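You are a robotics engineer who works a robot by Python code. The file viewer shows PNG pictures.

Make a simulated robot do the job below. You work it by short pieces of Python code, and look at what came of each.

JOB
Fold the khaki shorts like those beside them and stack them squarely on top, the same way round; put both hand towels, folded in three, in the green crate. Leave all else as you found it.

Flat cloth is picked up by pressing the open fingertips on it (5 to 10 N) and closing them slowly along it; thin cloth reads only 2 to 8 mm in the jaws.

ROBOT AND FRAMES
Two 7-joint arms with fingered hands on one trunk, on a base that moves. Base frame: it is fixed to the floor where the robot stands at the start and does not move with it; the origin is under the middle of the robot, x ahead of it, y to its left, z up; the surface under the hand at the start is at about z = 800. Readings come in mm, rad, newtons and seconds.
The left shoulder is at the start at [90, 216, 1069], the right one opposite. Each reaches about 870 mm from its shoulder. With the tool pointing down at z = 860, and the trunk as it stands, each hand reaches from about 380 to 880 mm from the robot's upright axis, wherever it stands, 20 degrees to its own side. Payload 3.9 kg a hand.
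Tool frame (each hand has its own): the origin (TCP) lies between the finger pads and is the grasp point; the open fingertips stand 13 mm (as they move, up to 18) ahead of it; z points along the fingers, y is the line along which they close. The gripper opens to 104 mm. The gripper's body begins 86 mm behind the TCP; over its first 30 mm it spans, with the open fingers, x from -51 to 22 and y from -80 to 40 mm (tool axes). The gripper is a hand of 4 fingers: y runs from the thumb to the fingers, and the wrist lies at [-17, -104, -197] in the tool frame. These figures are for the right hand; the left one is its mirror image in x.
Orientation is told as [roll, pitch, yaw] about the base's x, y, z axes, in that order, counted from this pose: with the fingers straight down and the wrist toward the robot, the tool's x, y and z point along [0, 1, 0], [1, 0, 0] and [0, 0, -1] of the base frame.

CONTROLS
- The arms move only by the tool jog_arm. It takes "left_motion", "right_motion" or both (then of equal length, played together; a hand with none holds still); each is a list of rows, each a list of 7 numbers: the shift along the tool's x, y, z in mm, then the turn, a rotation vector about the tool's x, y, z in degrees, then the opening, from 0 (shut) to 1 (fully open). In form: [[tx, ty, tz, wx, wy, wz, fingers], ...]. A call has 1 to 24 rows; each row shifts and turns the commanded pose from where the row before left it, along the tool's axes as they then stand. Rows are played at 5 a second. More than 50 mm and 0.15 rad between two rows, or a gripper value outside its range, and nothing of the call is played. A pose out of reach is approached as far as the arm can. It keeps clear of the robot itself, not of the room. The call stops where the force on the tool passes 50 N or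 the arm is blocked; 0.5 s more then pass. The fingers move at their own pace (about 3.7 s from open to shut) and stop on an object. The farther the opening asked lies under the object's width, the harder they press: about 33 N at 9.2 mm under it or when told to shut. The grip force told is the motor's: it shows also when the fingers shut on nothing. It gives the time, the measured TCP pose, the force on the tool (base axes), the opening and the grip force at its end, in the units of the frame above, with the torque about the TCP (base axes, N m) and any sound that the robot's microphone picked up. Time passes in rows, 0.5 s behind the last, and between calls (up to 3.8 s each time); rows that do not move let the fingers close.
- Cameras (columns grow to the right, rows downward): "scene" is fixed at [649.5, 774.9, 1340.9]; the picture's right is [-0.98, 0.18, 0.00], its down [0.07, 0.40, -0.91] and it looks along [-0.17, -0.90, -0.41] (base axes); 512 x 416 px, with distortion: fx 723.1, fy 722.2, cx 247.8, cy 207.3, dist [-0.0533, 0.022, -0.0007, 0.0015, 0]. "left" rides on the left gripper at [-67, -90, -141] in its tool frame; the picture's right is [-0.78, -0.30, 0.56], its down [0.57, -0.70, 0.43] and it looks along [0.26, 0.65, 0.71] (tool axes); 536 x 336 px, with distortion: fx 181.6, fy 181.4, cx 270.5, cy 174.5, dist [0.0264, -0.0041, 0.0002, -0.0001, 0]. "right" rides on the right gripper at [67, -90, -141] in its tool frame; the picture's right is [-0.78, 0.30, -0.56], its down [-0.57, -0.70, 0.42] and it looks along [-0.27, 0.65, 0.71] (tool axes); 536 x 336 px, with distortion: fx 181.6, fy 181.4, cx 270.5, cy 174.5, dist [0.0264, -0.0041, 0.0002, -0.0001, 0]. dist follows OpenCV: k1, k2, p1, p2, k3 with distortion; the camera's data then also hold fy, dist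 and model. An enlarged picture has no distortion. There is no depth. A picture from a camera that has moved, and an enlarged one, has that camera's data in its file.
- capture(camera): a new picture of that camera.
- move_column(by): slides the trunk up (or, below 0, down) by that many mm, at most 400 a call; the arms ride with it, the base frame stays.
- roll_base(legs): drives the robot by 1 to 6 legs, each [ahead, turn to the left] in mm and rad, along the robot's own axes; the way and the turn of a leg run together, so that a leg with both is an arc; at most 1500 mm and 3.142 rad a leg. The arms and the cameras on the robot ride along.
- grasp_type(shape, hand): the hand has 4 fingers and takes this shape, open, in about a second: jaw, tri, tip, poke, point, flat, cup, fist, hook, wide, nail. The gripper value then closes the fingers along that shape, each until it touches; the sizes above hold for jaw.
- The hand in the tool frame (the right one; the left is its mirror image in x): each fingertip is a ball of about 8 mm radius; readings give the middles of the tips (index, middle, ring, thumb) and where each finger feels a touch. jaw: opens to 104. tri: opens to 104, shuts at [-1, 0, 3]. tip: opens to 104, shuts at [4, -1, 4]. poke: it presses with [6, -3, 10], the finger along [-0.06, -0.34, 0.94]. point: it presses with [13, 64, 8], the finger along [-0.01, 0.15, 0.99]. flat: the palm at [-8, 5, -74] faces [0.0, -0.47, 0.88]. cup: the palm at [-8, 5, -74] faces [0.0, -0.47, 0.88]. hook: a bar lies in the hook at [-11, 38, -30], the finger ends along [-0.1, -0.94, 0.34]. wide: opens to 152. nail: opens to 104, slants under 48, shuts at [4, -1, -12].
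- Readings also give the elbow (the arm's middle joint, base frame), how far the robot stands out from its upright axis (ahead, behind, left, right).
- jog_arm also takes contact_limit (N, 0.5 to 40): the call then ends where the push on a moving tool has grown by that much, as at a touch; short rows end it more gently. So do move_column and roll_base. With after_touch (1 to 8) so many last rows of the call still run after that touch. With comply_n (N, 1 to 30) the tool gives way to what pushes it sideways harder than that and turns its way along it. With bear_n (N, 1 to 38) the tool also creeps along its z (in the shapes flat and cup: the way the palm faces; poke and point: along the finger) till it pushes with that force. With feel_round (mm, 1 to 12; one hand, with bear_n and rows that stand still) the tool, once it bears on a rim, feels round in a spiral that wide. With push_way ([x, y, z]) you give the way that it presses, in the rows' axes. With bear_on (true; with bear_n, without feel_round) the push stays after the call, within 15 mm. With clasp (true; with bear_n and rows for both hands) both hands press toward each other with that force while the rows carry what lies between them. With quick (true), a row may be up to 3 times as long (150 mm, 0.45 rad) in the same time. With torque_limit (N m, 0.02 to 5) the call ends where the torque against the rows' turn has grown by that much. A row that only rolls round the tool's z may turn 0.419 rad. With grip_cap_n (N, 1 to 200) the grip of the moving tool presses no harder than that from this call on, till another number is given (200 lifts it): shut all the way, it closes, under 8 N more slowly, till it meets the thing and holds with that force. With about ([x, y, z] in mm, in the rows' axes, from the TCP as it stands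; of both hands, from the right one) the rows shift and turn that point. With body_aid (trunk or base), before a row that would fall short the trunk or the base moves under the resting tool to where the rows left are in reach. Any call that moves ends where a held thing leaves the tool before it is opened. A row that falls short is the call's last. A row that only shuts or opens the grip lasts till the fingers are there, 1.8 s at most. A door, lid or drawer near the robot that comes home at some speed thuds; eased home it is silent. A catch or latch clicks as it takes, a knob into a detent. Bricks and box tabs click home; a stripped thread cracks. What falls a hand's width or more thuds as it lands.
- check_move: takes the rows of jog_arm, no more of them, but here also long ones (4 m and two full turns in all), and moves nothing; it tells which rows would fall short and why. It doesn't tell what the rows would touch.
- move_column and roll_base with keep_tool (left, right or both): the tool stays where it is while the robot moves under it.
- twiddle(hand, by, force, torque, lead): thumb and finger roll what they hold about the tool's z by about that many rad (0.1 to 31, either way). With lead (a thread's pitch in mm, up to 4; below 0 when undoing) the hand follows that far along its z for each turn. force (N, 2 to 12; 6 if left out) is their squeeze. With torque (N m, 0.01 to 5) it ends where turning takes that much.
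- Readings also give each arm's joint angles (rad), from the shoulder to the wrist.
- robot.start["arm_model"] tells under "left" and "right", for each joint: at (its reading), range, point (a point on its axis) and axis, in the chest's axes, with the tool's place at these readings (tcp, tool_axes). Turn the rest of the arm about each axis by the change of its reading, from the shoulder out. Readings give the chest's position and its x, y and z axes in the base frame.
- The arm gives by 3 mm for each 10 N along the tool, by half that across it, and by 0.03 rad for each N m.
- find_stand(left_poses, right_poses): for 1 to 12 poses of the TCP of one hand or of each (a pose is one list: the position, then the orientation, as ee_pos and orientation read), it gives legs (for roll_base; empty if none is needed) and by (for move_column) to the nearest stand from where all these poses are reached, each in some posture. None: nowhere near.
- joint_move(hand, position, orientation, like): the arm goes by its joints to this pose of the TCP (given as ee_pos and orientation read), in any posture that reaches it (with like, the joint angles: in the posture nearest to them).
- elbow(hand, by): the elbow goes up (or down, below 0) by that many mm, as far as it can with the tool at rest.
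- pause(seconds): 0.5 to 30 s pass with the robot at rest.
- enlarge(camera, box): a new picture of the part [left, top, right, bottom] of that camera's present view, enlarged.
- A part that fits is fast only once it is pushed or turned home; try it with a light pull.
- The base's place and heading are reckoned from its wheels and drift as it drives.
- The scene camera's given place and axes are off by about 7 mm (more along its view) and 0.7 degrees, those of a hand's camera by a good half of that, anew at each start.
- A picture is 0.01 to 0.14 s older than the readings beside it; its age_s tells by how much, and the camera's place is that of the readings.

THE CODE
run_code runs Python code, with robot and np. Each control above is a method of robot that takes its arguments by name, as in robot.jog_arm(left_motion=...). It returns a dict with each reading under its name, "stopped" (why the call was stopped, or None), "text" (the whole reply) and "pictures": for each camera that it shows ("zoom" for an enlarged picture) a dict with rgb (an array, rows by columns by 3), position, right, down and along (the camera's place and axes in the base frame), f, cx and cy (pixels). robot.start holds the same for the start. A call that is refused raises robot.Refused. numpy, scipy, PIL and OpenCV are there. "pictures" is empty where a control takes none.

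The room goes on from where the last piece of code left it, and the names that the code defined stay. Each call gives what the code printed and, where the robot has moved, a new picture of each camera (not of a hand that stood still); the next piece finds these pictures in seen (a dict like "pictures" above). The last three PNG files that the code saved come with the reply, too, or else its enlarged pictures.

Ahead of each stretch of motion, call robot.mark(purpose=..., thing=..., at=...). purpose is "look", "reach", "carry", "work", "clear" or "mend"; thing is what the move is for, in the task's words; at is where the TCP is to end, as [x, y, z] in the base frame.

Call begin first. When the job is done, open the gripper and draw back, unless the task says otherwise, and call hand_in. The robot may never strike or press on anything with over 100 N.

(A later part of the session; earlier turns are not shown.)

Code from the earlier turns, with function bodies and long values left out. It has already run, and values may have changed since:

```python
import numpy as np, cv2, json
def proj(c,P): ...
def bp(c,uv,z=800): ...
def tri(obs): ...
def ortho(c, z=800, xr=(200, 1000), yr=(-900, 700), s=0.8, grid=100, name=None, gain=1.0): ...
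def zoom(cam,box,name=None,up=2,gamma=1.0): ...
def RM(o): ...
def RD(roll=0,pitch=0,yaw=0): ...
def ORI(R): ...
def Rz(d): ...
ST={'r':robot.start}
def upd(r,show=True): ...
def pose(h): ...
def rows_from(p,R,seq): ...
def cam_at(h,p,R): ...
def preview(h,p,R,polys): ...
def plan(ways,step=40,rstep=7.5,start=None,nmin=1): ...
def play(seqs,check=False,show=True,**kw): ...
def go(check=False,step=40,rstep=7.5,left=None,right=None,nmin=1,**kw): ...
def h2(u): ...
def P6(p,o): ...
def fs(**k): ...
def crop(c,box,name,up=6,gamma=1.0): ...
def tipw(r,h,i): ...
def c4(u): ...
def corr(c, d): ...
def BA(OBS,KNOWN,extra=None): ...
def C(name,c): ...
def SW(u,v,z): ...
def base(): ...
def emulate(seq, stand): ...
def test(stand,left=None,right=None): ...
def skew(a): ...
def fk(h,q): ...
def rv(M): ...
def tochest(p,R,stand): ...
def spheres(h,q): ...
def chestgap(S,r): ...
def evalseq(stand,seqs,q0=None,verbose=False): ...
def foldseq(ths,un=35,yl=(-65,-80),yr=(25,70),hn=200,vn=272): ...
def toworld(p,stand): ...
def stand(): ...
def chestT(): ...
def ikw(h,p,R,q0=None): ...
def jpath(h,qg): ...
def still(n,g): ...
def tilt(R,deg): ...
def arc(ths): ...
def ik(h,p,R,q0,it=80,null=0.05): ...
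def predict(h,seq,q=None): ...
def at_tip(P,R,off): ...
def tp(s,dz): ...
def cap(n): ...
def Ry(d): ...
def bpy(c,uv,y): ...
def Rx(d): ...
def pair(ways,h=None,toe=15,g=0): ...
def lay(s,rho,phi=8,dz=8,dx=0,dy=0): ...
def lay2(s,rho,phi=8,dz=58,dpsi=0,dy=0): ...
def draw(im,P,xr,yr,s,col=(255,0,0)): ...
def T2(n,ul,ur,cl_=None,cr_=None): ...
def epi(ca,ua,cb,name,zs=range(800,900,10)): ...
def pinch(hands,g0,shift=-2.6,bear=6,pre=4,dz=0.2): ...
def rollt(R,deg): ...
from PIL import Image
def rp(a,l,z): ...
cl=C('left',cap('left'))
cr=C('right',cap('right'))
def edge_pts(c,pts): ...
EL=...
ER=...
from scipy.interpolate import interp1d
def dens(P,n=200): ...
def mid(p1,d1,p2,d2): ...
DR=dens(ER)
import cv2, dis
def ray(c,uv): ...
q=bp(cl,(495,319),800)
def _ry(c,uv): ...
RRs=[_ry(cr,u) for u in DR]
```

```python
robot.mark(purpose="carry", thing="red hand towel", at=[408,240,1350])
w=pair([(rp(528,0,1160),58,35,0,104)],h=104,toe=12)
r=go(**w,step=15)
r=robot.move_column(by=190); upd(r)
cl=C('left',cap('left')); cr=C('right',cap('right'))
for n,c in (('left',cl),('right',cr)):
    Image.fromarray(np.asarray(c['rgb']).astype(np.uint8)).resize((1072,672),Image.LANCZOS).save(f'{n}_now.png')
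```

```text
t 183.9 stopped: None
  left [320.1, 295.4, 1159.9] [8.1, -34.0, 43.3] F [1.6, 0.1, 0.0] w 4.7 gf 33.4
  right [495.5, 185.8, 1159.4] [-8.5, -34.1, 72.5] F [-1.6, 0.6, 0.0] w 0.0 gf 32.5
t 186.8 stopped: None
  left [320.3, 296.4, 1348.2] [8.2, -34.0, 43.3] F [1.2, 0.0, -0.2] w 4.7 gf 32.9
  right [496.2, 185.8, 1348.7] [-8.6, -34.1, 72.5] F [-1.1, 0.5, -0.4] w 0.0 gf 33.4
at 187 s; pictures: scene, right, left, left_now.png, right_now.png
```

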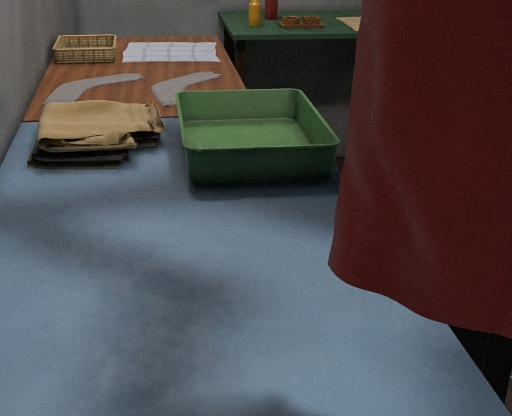

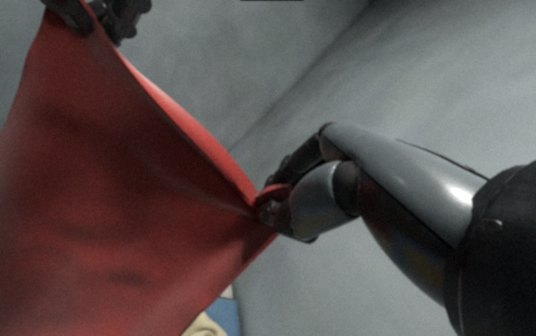

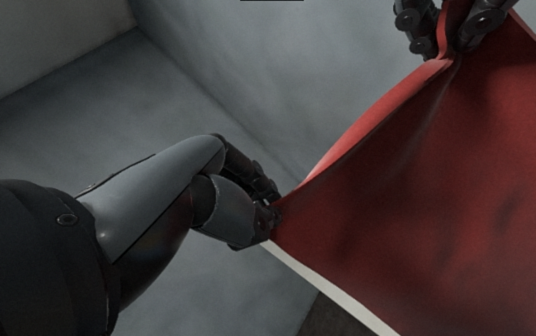

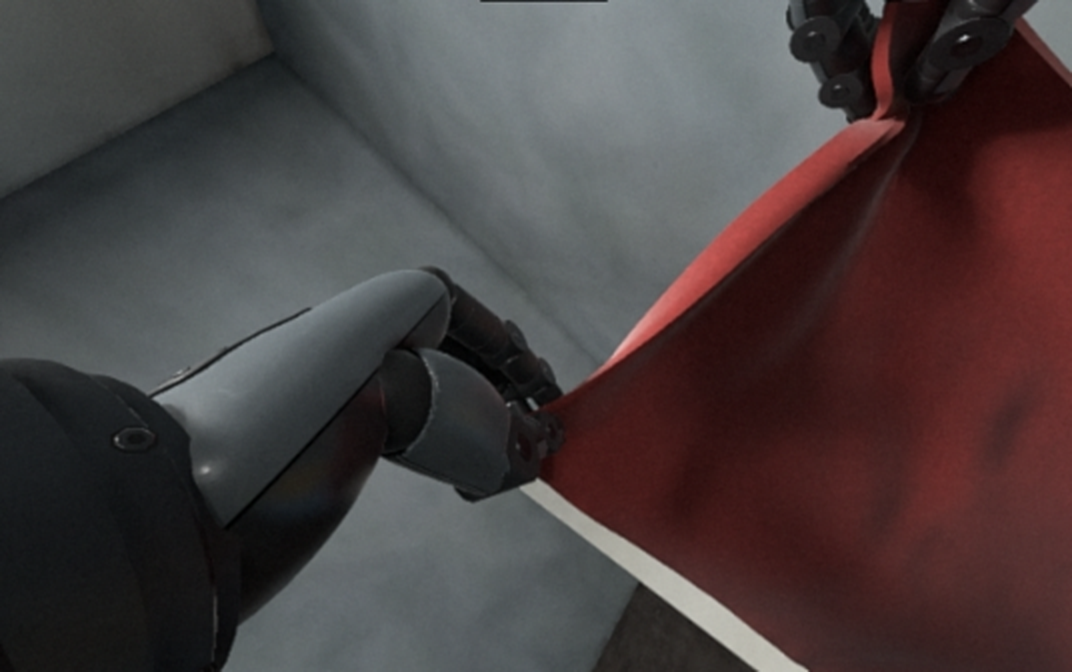

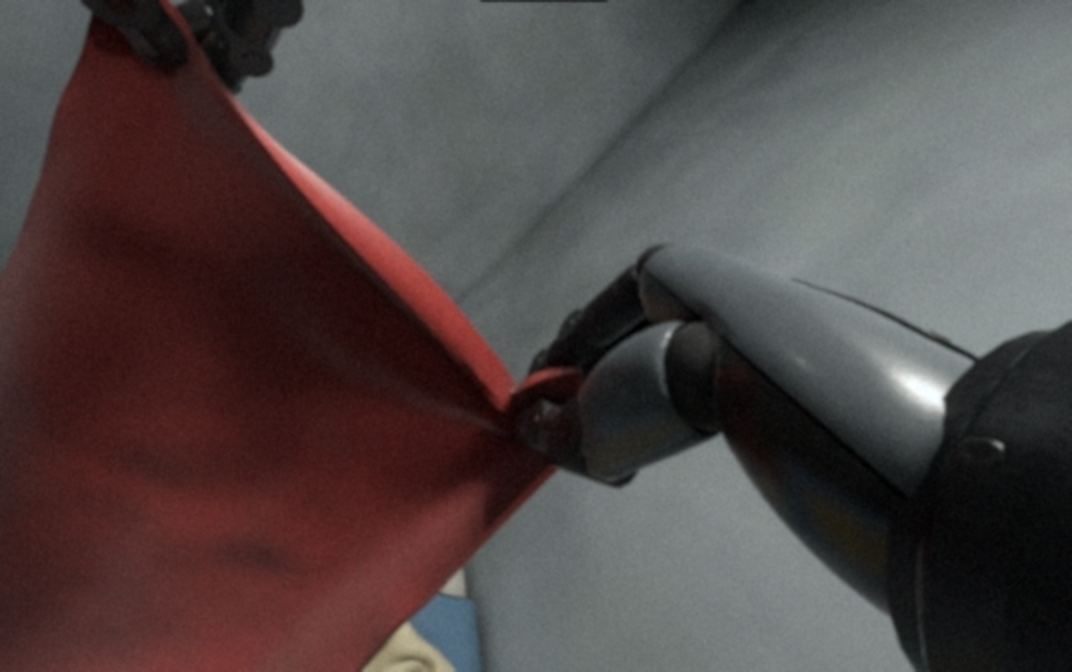

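```python
cs=C('scene',cap('scene'))
z3=zoom('scene',(312,200,512,362),'zs.png',gamma=0.55)
p=np.array(cs['position']); 
for uv in [(329,265),(345,281),(400,304),(450,325),(511,337)]:
    d=ray(cs,uv)[0]
    print(uv,[ (p+d*(y-p[1])/d[1]).round(0) for y in (150,180,210,250,300)])
```

```text
(329, 265) [array([444., 150., 988.]), array([ 454.,  180., 1006.]), array([ 463.,  210., 1023.]), array([ 476.,  250., 1046.]), array([ 492.,  300., 1075.])]
(345, 281) [array([426., 150., 968.]), array([436., 180., 986.]), array([ 447.,  210., 1004.]), array([ 461.,  250., 1029.]), array([ 478.,  300., 1059.])]
(400, 304) [array([362., 150., 933.]), array([376., 180., 953.]), array([389., 210., 973.]), array([ 407.,  250., 1000.]), array([ 430.,  300., 1033.])]
(450, 325) [array([301., 150., 899.]), array([317., 180., 921.]), array([334., 210., 942.]), array([356., 250., 971.]), array([ 383.,  300., 1007.])]
(511, 337) [array([223., 150., 874.]), array([243., 180., 896.]), array([263., 210., 919.]), array([290., 250., 950.]), array([324., 300., 988.])]
at 189 s; pictures: zs.png
```

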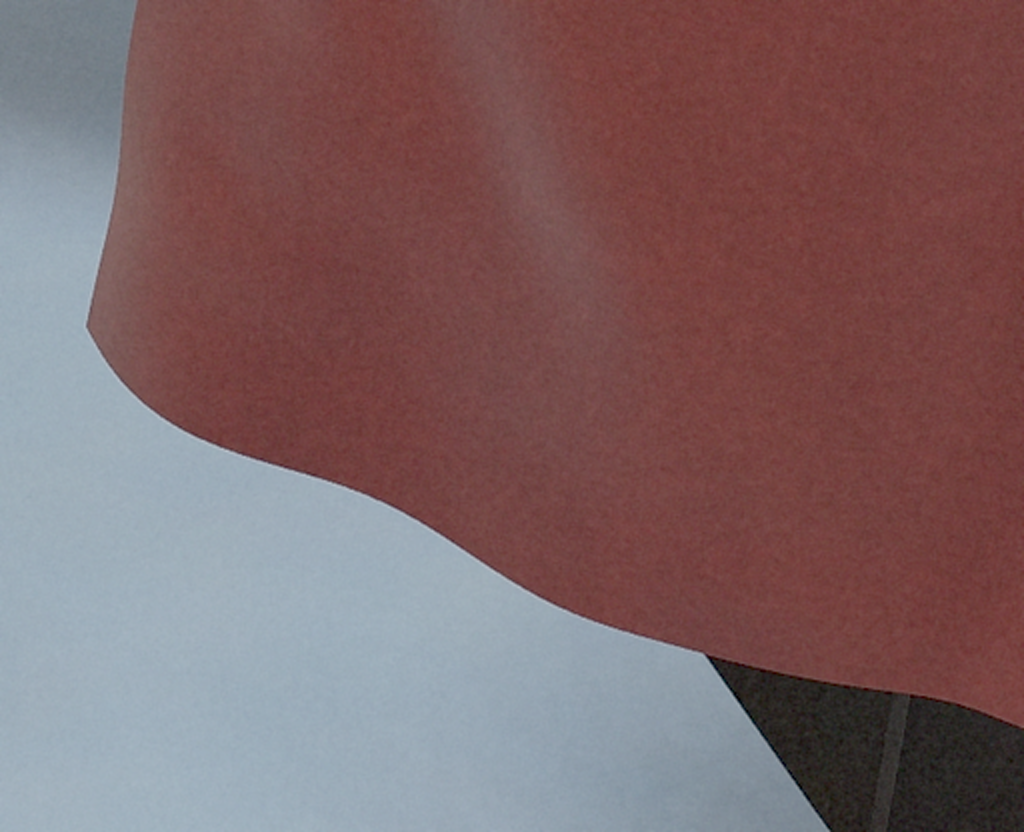

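```python
robot.mark(purpose="carry", thing="red hand towel", at=[515,-267,1348])
r=robot.roll_base(legs=[[0,np.radians(-34)],[-142,np.radians(-28)]]); upd(r)
print(stand())
cs=C('scene',cap('scene'))
z3=zoom('scene',(130,0,430,244),'zs.png',gamma=0.7)
```

```text
t 192.8 stopped: None
  left [520.4, -157.9, 1349.5] [8.2, -34.1, -17.7] F [0.4, -1.2, -0.1] w 4.7 gf 33.6
  right [509.3, -365.2, 1350.4] [-8.5, -34.2, 11.5] F [-0.4, 1.3, -0.3] w 0.0 gf 33.4
(-13.3, -230.5, np.float64(-3.093972093706445), 404.20000000000005)
at 193 s; pictures: scene, right, left, zs.png
```

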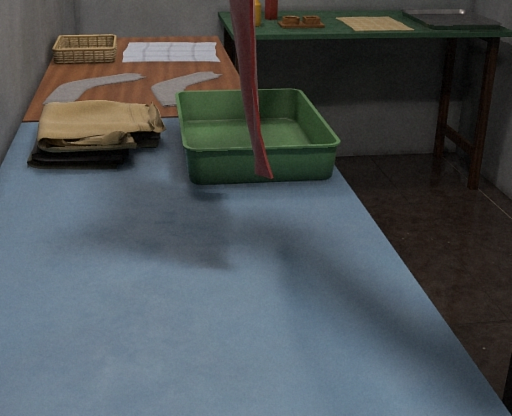

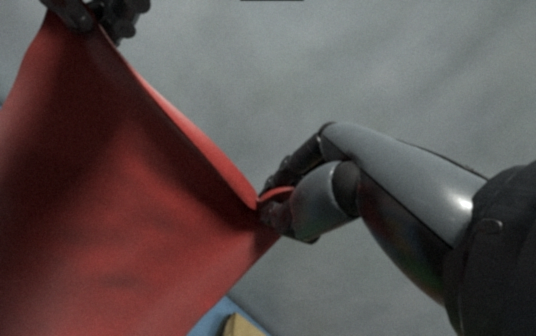

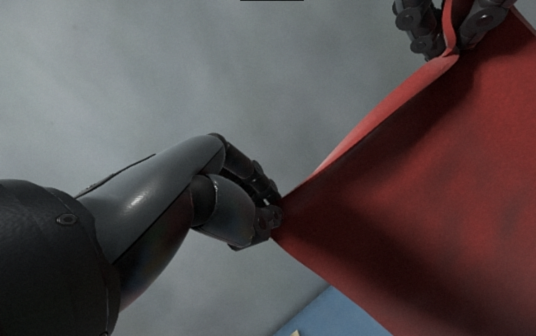

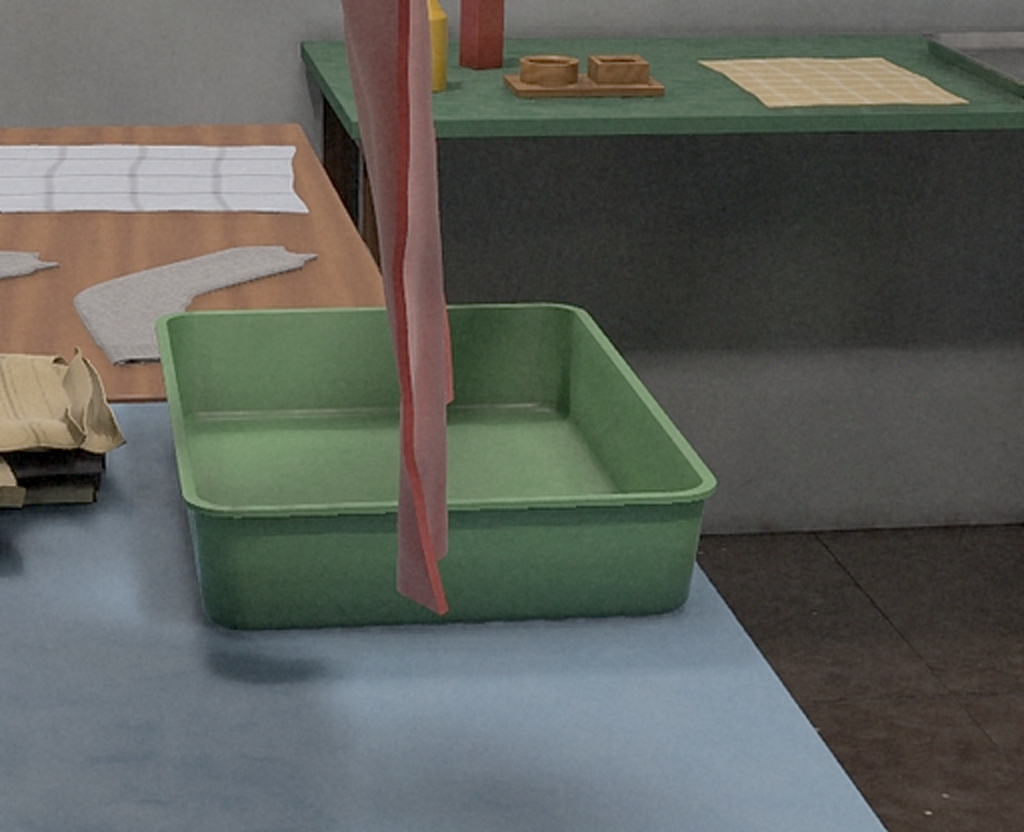

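```python
for z in (940,950,960,970,980,990):
    a=bp(z3,h2((443,612)),z)[0]; b=bp(z3,h2((451,402)),z)[0]
    print(z,a,b,np.linalg.norm(a-b).round(0))
bx,by,bh=stand()[:3]
A=np.array([np.cos(np.radians(bh)),np.sin(np.radians(bh)),0]); Lf=np.array([-A[1],A[0],0])
for dz in (-170,-200,-230):
  for ways in ([(rp(460,0,1180),bh,25,0,103)],[(rp(440,0,1180),bh,15,0,103)],[(rp(800,0,900),bh,30,0,103)],[(rp(830,0,940),bh,35,0,103)],[(rp(850,0,940),bh,45,0,103)]):
    w=pair(ways,h=103,toe=12)
    print(dz,ways[0][0].round(0),ways[0][2]); 
    t=test((bx,by,bh,dz),left=w['left'],right=w['right']); print(str(t)[:200])
```

```text
940 [ 449.8 -209.5  940. ] [ 383.2 -519.   940. ] 317.0
950 [ 454.7 -184.9  950. ] [ 389.9 -486.7  950. ] 309.0
960 [ 459.7 -160.4  960. ] [ 396.5 -454.5  960. ] 301.0
970 [ 464.7 -135.8  970. ] [ 403.2 -422.2  970. ] 293.0
980 [ 469.7 -111.3  980. ] [ 409.8 -389.9  980. ] 285.0
990 [474.7 -86.7 990. ] [ 416.4 -357.6  990. ] 277.0
-170 [ 446. -255. 1180.] 25
left hand would fall short: row 1 (row 1: the arm would meet the robot's body; short by 22.0 mm and 0.052 rad; another posture of the arm reaches the last pose; with body_aid the robot looks for a pla
-170 [ 426. -254. 1180.] 15
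left hand would fall short: row 1 (row 1: the arm would meet the robot's body; short by 27.0 mm and 0.105 rad; the last pose is in reach with the trunk moved by -50.0 mm; with body_aid the robot looks
-170 [ 786. -274.  900.] 30
every row is in reach
left fingertips at the last pose, as now bent (base frame): [[801.0, -181.0, 1071.0], [806.0, -163.0, 1073.0], [802.0, -143.0, 1075.0], [788.0, -171.0, 1068.0]]
right fingertips 
-170 [ 815. -275.  940.] 35
every row is in reach
left fingertips at the last pose, as now bent (base frame): [[831.0, -183.0, 1112.0], [835.0, -164.0, 1114.0], [832.0, -144.0, 1116.0], [818.0, -173.0, 1108.0]]
right fingertips 
-170 [ 835. -276.  940.] 45
every row is in reach
left fingertips at the last pose, as now bent (base frame): [[850.0, -184.0, 1114.0], [854.0, -166.0, 1117.0], [850.0, -145.0, 1117.0], [839.0, -174.0, 1107.0]]
right fingertips 
-200 [ 446. -255. 1180.] 25
left hand would fall short: row 1 (row 1: the arm would meet the robot's body; short by 25.0 mm and 0.052 rad; the last pose is in reach with the trunk moved by -100.0 mm; with body_aid the robot look
-200 [ 426. -254. 1180.] 15
left hand would fall short: row 1 (row 1: the arm would meet the robot's body; short by 17.0 mm and 0.07 rad; another posture of the arm reaches the last pose; with body_aid the robot looks for a plac
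-200 [ 786. -274.  900.] 30
every row is in reach
left fingertips at the last pose, as now bent (base frame): [[801.0, -181.0, 1101.0], [806.0, -163.0, 1103.0], [802.0, -143.0, 1105.0], [788.0, -172.0, 1098.0]]
right fingertips 
-200 [ 815. -275.  940.] 35
every row is in reach
left fingertips at the last pose, as now bent (base frame): [[831.0, -183.0, 1142.0], [835.0, -164.0, 1144.0], [832.0, -144.0, 1146.0], [818.0, -173.0, 1138.0]]
right fingertips 
-200 [ 835. -276.  940.] 45
every row is in reach
left fingertips at the last pose, as now bent (base frame): [[850.0, -184.0, 1144.0], [854.0, -165.0, 1147.0], [850.0, -145.0, 1148.0], [839.0, -174.0, 1137.0]]
right fingertips 
-230 [ 446. -255. 1180.] 25
left hand would fall short: row 1 (row 1: the arm would meet the robot's body; short by 24.0 mm and 0.052 rad; the last pose is in reach with the trunk moved by -50.0 mm; with body_aid the robot looks
-230 [ 426. -254. 1180.] 15
left hand would fall short: row 1 (row 1: the arm would meet the robot's body; short by 27.0 mm and 0.087 rad; another posture of the arm reaches the last pose; with body_aid the robot looks for a pla
-230 [ 786. -274.  900.] 30
every row is in reach
left fingertips at the last pose, as now bent (base frame): [[801.0, -181.0, 1131.0], [806.0, -163.0, 1133.0], [802.0, -143.0, 1135.0], [788.0, -171.0, 1128.0]]
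right fingertips 
-230 [ 815. -275.  940.] 35
every row is in reach
left fingertips at the last pose, as now bent (base frame): [[831.0, -183.0, 1172.0], [835.0, -164.0, 1174.0], [832.0, -144.0, 1176.0], [818.0, -173.0, 1168.0]]
right fingertips 
-230 [ 835. -276.  940.] 45
every row is in reach
left fingertips at the last pose, as now bent (base frame): [[850.0, -184.0, 1174.0], [854.0, -166.0, 1177.0], [850.0, -145.0, 1178.0], [839.0, -174.0, 1167.0]]
right fingertips
at 197 s; pictures: scene
```

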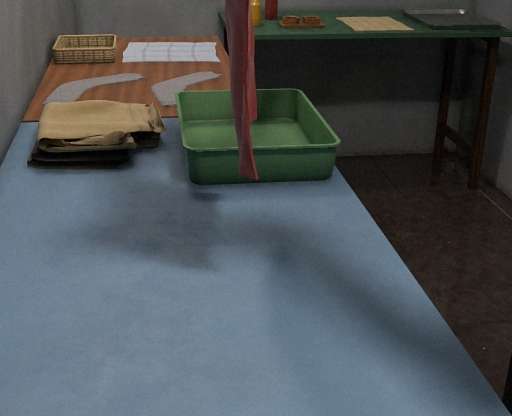

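```python
robot.mark(purpose="carry", thing="red hand towel", at=rp(850,0,945).round().tolist())
r=robot.move_column(by=-165); upd(r)
ways=[(rp(590,0,1158),bh,35,0,103),(rp(660,0,1113),bh,36,0,103),(rp(730,0,1058),bh,38,0,103),(rp(795,0,1000),bh,42,0,103),(rp(850,0,945),bh,45,0,103)]
w=pair(ways,h=103,toe=12)
res=go(check=True,**w,step=28)
r=go(**w,step=28)
cs=C('scene',cap('scene'))
z3=zoom('scene',(20,80,320,324),'zs.png',gamma=0.7)
```

```text
t 200.0 stopped: None
  left [521.2, -158.0, 1185.1] [8.2, -34.1, -17.8] F [0.8, -1.3, 0.4] w 4.7 gf 33.5
  right [509.7, -364.6, 1186.0] [-8.6, -34.1, 11.5] F [-0.1, 1.2, -0.1] w 0.0 gf 32.6
15 rows; every row is in reach
left fingertips at the last pose, as now bent (base frame): [[850.0, -183.0, 948.0], [853.0, -165.0, 951.0], [850.0, -144.0, 952.0], [838.0, -173.0, 942.0]]
right fingertips at the last pose, as now bent (base frame): [[838.0, -371.0, 947.0], [842.0, -389.0, 950.0], [835.0, -409.0, 949.0], [826.0, -382.0, 939.0]]
t 204.3 stopped: None
  left [841.5, -172.2, 942.8] [11.7, -43.8, -19.7] F [1.1, -1.2, 0.5] w 4.7 gf 33.7
  right [830.7, -379.7, 943.2] [-11.9, -43.7, 13.6] F [0.3, 1.3, -0.2] w 0.0 gf 32.8
at 205 s; pictures: scene, right, left, zs.png
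```

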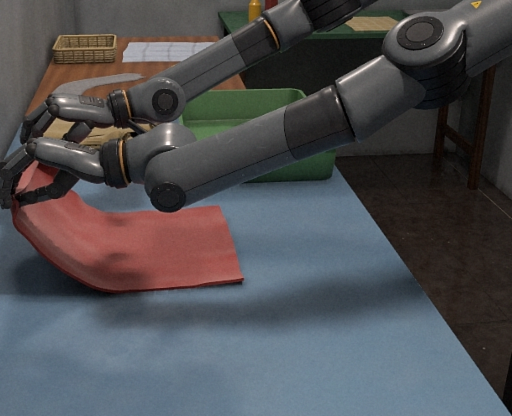

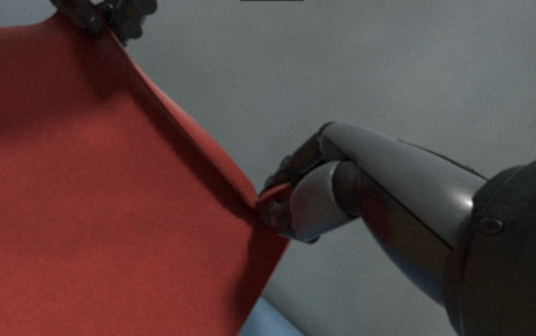

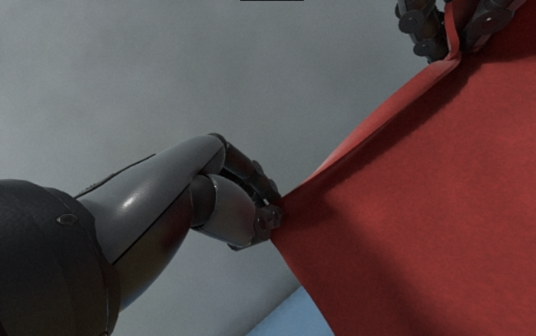

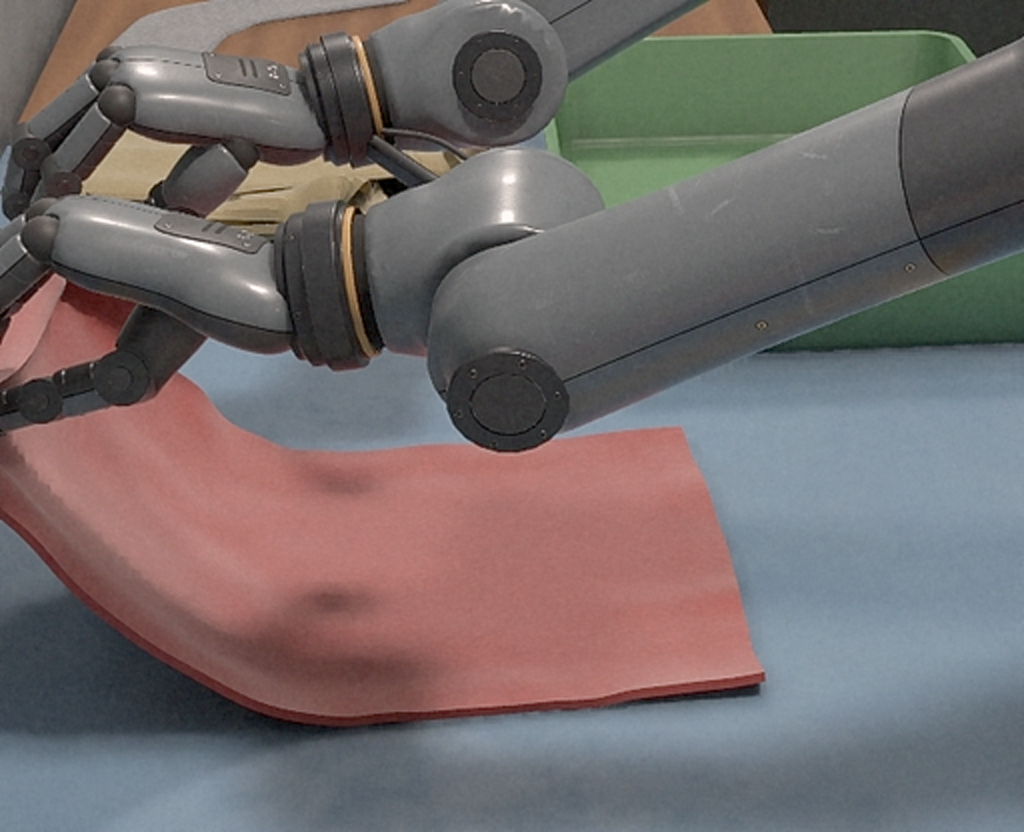

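```python
a=bp(z3,h2((764,675)),806)[0]; b=bp(z3,h2((681,428)),804)[0]
print(a,b,np.linalg.norm(a-b), np.degrees(np.arctan2(a[0]-b[0],a[1]-b[1])))
print(bp(z3,[h2((330,718)),h2((600,696)),h2((330,451)),h2((600,432))],804))
z4=zoom('scene',(0,90,120,240),'zs2.png',gamma=0.6)
r=ST['r']
for h in ('left','right'):
    p,R=pose(h); tips=np.array(r[h+'_fingertips'])@R.T+p; print(h,tips.round(0), 'wrist',(p+R@np.array([17 if h=='left' else -17,-104,-197])).round(0))
```

```text
[ 484.9 -151.5  806. ] [ 480.9 -429.1  804. ] 277.6360207177736 0.8255304704420867
[[ 673.6 -152.2  804. ]
 [ 557.7 -149.8  804. ]
 [ 669.  -433.1  804. ]
 [ 524.8 -431.8  804. ]]
left [[ 851. -183.  947.]
 [ 854. -164.  950.]
 [ 851. -144.  951.]
 [ 840. -174.  941.]] wrist [ 635. -123. 1013.]
right [[ 840. -370.  945.]
 [ 843. -388.  949.]
 [ 836. -409.  949.]
 [ 827. -381.  939.]] wrist [ 620. -406. 1013.]
at 207 s; pictures: zs2.png
```

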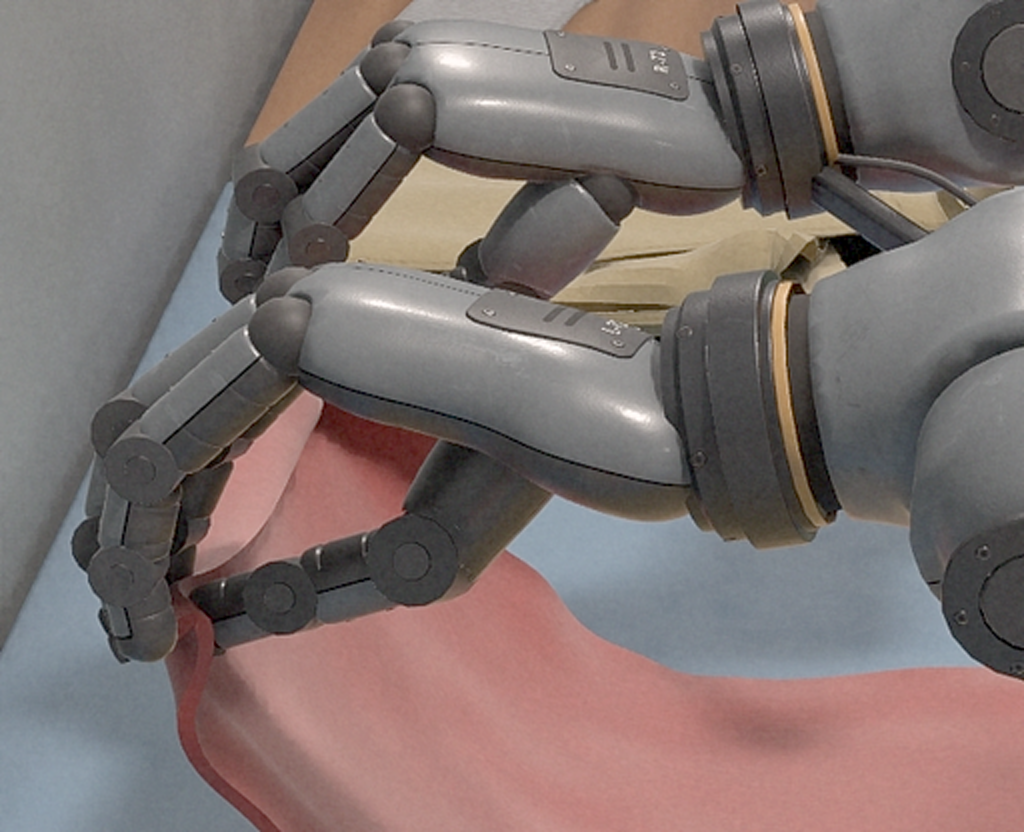

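```python
t=bp(z4,h2((147,632)),951)[0]; print('ring tip true',t,'offset odo-true',np.array([851,-144,951])-t)
# left long edge in plane y=-152
p=np.array(z3['position'])
pts=[]
for uv in [(764,678),(600,698),(450,714),(330,722),(270,712),(200,675),(130,632),(70,580),(30,540),(0,510)]:
    d=ray(z3,h2(uv))[0]; pts.append(p+d*(-153-p[1])/d[1])
for uv in [(275,825),(230,785),(195,745),(188,715),(200,660),(205,635),(190,610),(178,592)]:
    d=ray(z4,h2(uv))[0]; pts.append(p+d*(-158-p[1])/d[1])
pts=np.array(pts); print(pts.round(0)); print(np.cumsum(np.linalg.norm(np.diff(pts,axis=0),axis=1)).round(0))
z5=zoom('left',(330,0,490,130),'zl.png',gamma=0.6)
z6=zoom('right',(0,0,160,110),'zr.png',gamma=0.6)
```

```text
ring tip true [ 808.4 -156.9  951. ] offset odo-true [42.6 12.9  0. ]
[[ 485. -153.  804.]
 [ 557. -153.  801.]
 [ 623. -153.  800.]
 [ 674. -153.  802.]
 [ 698. -153.  809.]
 [ 726. -153.  830.]
 [ 752. -153.  853.]
 [ 773. -153.  879.]
 [ 787. -153.  899.]
 [ 796. -153.  913.]
 [ 785. -158.  896.]
 [ 794. -158.  908.]
 [ 801. -158.  919.]
 [ 802. -158.  928.]
 [ 797. -158.  942.]
 [ 795. -158.  949.]
 [ 798. -158.  956.]
 [ 800. -158.  961.]]
[ 73. 138. 189. 215. 249. 284. 318. 342. 359. 381. 396. 410. 418. 433.
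 440. 447. 453.]
at 207 s; pictures: zl.png, zr.png
```

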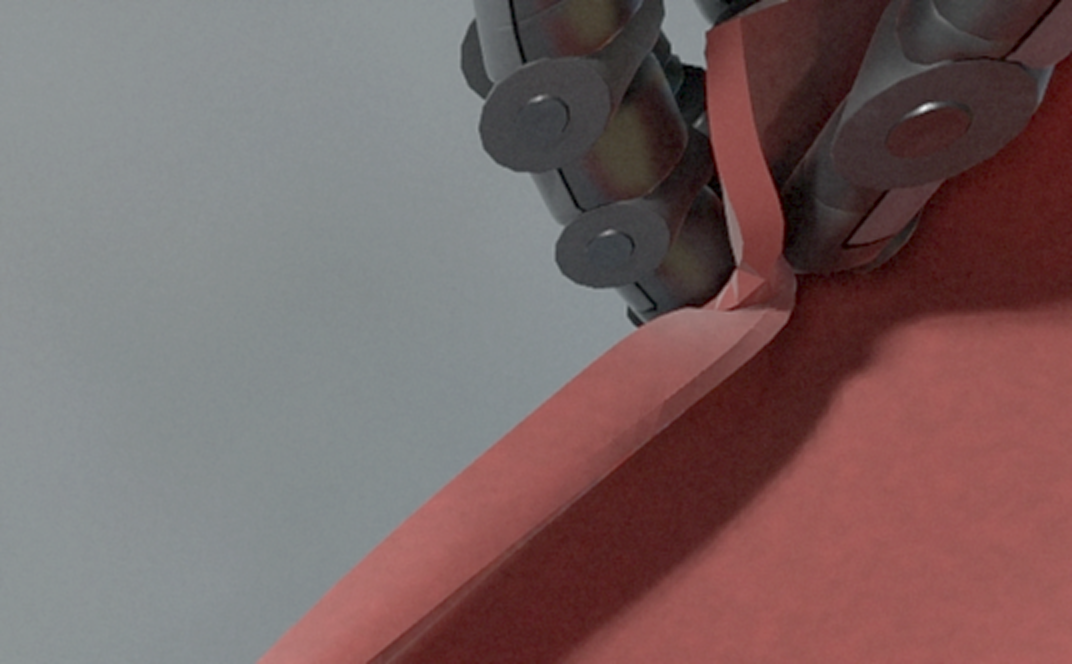

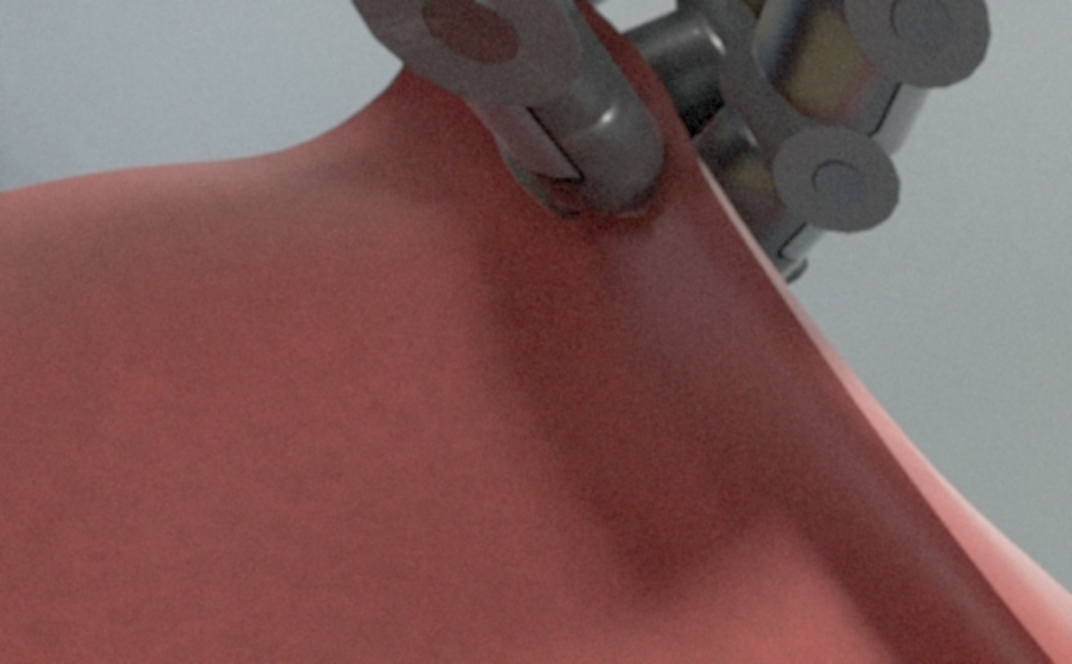

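```python
ways=[(rp(833,-2,924),bh,45,0,103),(rp(798,-3,908),bh,45,0,102),(rp(760,-3,888),bh,46,0,102),(rp(728,-4,863),bh,47,0,101),(rp(712,-4,843),bh,48,0,101)]
w=pair(ways,h=101,toe=12)
res=go(check=True,**w,step=20)
if 'short' not in str(res):
    robot.mark(purpose="work", thing="red hand towel, first fold", at=rp(712,-4,843).round().tolist())
    r=go(**w,step=20)
    print(r['left_elbow'],r['right_elbow'])
    cs=C('scene',cap('scene'))
    z3=zoom('scene',(20,130,270,333),'zs.png',gamma=0.7)
```

```text
9 rows; every row is in reach
left fingertips at the last pose, as now bent (base frame): [[711.0, -183.0, 849.0], [714.0, -165.0, 852.0], [711.0, -144.0, 852.0], [699.0, -173.0, 842.0]]
right fingertips at the last pose, as now bent (base frame): [[700.0, -365.0, 846.0], [703.0, -383.0, 850.0], [696.0, -403.0, 849.0], [688.0, -376.0, 839.0]]
t 209.6 stopped: None
  left [701.8, -171.7, 843.4] [12.8, -46.4, -20.4] F [1.0, 0.0, 0.5] w 4.7 gf 33.0
  right [691.2, -374.2, 843.9] [-12.9, -46.5, 14.5] F [-0.1, 0.6, -0.2] w 0.0 gf 33.1
[236.9, 49.0, 1052.9] [214.9, -550.1, 1064.0]
at 210 s; pictures: scene, right, left, zs.png
```

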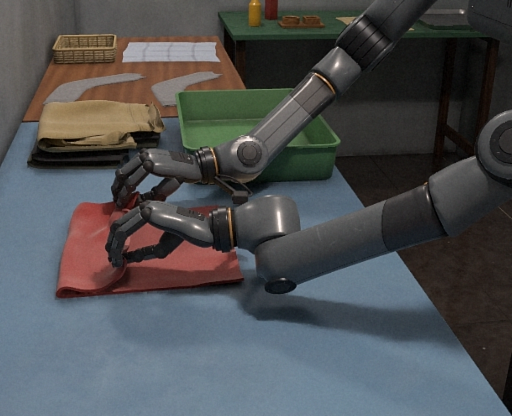

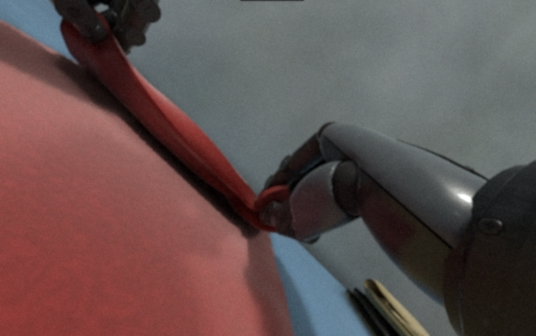

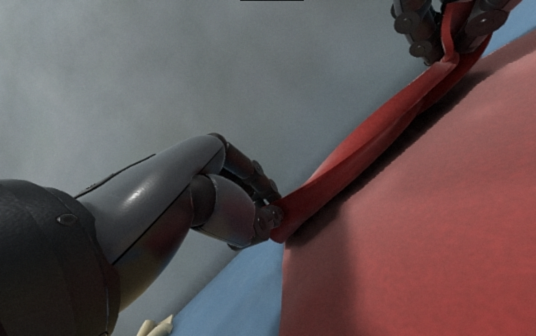

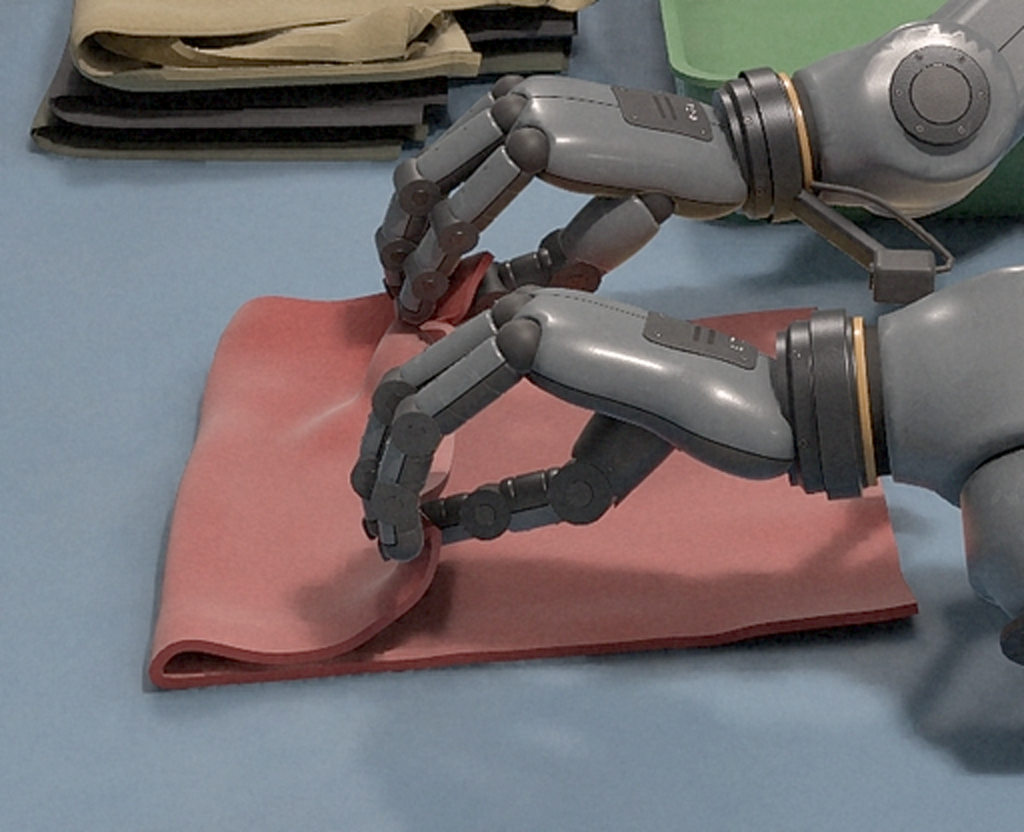

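```python
def t2o(p):
    d=np.array(p[:2])-np.array([808.4,-156.9]); a=np.radians(-2.5)
    return np.array([851+d[0]*np.cos(a)-d[1]*np.sin(a), -144+d[0]*np.sin(a)+d[1]*np.cos(a), p[2]])
def rel(p):
    d=np.array(p)-np.array([bx,by,0]); return np.array([d@A,d@Lf,p[2]]).round(0)
p=np.array(z3['position']); pts=[]
for uv in [(917,610),(700,640),(400,668),(165,684),(154,668),(175,647),(215,652),(270,661),(330,655),(375,630),(415,600),(433,570),(433,535),(420,512)]:
    d=ray(z3,h2(uv))[0]; pts.append(rel(t2o(p+d*(-152-p[1])/d[1])))
pts=np.array(pts); print(pts); print(np.cumsum(np.linalg.norm(np.diff(pts,axis=0),axis=1)).round(0))
print('far fold',rel(t2o(bp(z3,h2((243,303)),815)[0])), 'near right',rel(t2o(bp(z3,h2((817,308)),804)[0])))
print('right tip', rel(t2o(bp(z3,h2((490,255)),860)[0])))
cl=C('left',cap('left')); cr=C('right',cap('right'))
z5=zoom('left',(250,0,536,260),'zl.png',gamma=0.6)
z6=zoom('right',(0,0,300,260),'zr.png',gamma=0.6)
```

```text
[[535. 135. 804.]
 [615. 135. 800.]
 [722. 137. 800.]
 [804. 137. 802.]
 [807. 137. 809.]
 [799. 137. 817.]
 [785. 137. 813.]
 [767. 137. 807.]
 [746. 137. 808.]
 [730. 137. 816.]
 [715. 136. 827.]
 [708. 136. 838.]
 [707. 136. 852.]
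 [711. 136. 862.]]
[ 80. 187. 269. 277. 288. 303. 322. 343. 361. 379. 392. 406. 417.]
far fold [ 787. -168.  815.] near right [ 534. -144.  804.]
right tip [678. -97. 860.]
at 215 s; pictures: zl.png, zr.png
```

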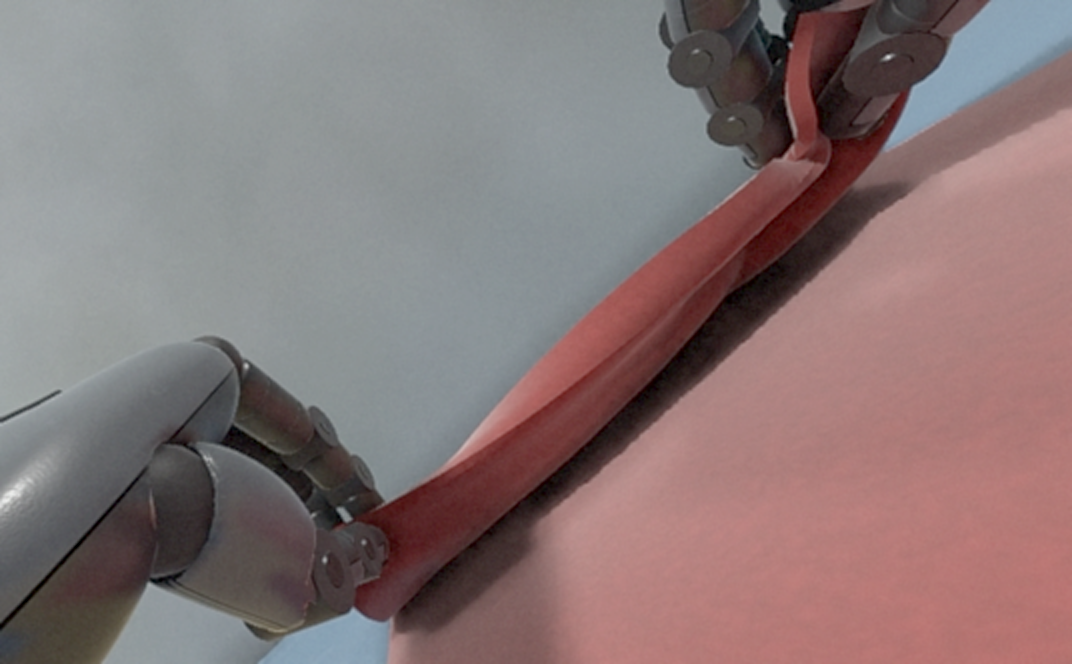

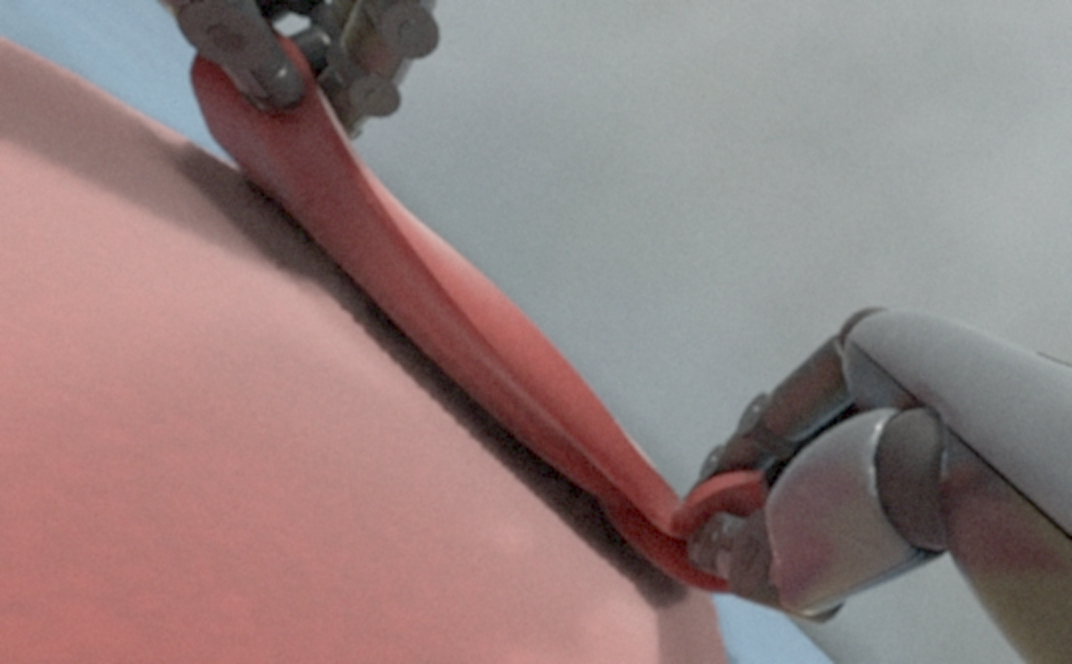

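```python
def pw(lst):
    out={'left':[],'right':[]}
    for (M,psi,phi,hs,toe,g) in lst:
        w=pair([(M,psi,phi,0,hs)],h=hs,toe=toe,g=g)
        for h in out: out[h]+=w[h]
    return out
w1=pw([(rp(708,-4,839),bh,49,101,12,0.08),(rp(703,-4,837),bh,49,101,12,0.16),(rp(694,-4,836),bh,49,102,12,0.22),(rp(675,-4,836),bh,48,103,12,0.25),(rp(645,-4,842),bh,45,104,12,0.27)])
w2=pw([(rp(595,-4,872),bh,27,107,9,0.33),(rp(546,-4,850),bh,3,108,4,0.36)])
s1=plan(w1,step=8,nmin=1)
print({h:len(v) for h,v in s1.items()})
res=go(check=True,left=w1['left']+w2['left'],right=w1['right']+w2['right'],step=20)
```

```text
{'left': 9, 'right': 9}
10 rows; every row is in reach
left fingertips at the last pose, as now bent (base frame): [[549.0, -166.0, 847.0], [551.0, -147.0, 847.0], [546.0, -127.0, 851.0], [534.0, -158.0, 850.0]]
right fingertips at the last pose, as now bent (base frame): [[535.0, -364.0, 845.0], [538.0, -383.0, 845.0], [529.0, -402.0, 849.0], [520.0, -373.0, 848.0]]
at 219 s; pictures: scene
```

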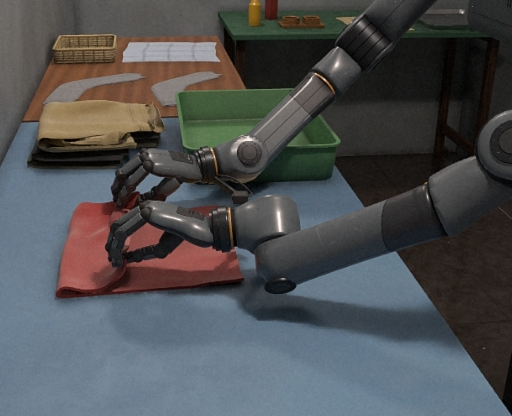

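```python
robot.mark(purpose="clear", thing="red hand towel, first fold", at=rp(645,-4,842).round().tolist())
r=go(**w1,step=8)
cs=C('scene',cap('scene'))
z3=zoom('scene',(20,130,270,333),'zs.png',gamma=0.7)
```

```text
t 221.2 stopped: None
  left [636.5, -165.7, 842.2] [12.2, -44.2, -20.4] F [0.9, -0.2, 0.5] w 28.9 gf 0.1
  right [625.1, -373.5, 842.9] [-11.6, -44.2, 13.6] F [-0.2, 0.5, 0.1] w 28.9 gf 0.0
at 221 s; pictures: scene, right, left, zs.png
```

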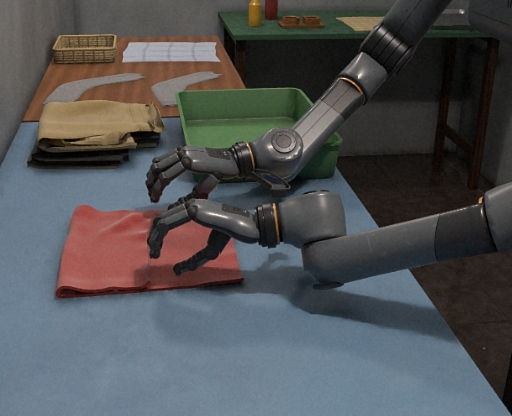

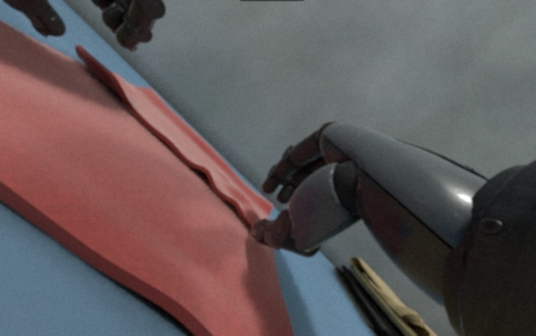

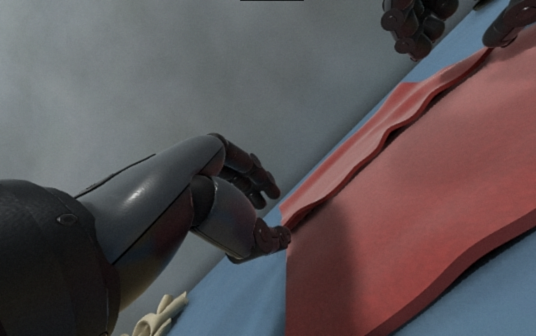

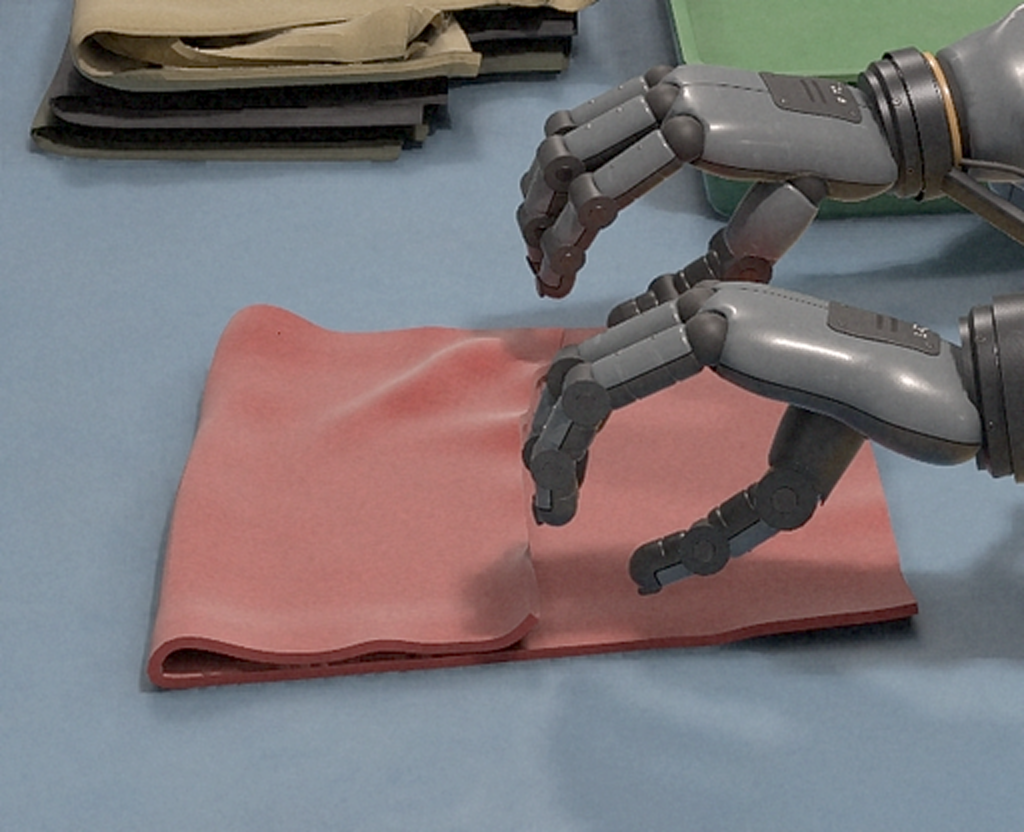

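```python
robot.mark(purpose="reach", thing="red hand towel, near corners", at=rp(546,-4,818).round().tolist())
w2=pw([(rp(595,-4,858),bh,27,107,9,0.33),(rp(546,-4,842),bh,3,108,4,0.36)])
r=go(**w2,step=25)
cl=C('left',cap('left')); cr=C('right',cap('right'));cs=C('scene',cap('scene'))
z3=zoom('scene',(20,130,270,333),'zs.png',gamma=0.7)
for h,c in (('left',cl),('right',cr)):
    p,R=pose(h); print(h,[rel(t) for t in np.array(r[h+'_fingertips'])@R.T+p])
    ortho(c,804,(440,720),(-460,-70),2.2,50,f'o{h}.png',1.3)
```

```text
t 223.0 stopped: None
  left [537.4, -156.3, 842.2] [0.0, -2.6, -7.1] F [0.0, -0.1, -0.7] w 37.1 gf 0.1
  right [525.6, -371.5, 841.5] [-0.1, -2.8, 0.9] F [-0.2, 0.5, 0.3] w 37.8 gf 0.0
left [array([571.,  93., 839.]), array([573., 112., 840.]), array([574., 133., 843.]), array([519., 105., 838.])]
right [array([ 571., -101.,  839.]), array([ 574., -120.,  839.]), array([ 574., -142.,  842.]), array([ 520., -114.,  837.])]
at 223 s; pictures: scene, right, left, zs.png, oleft.png, oright.png
```

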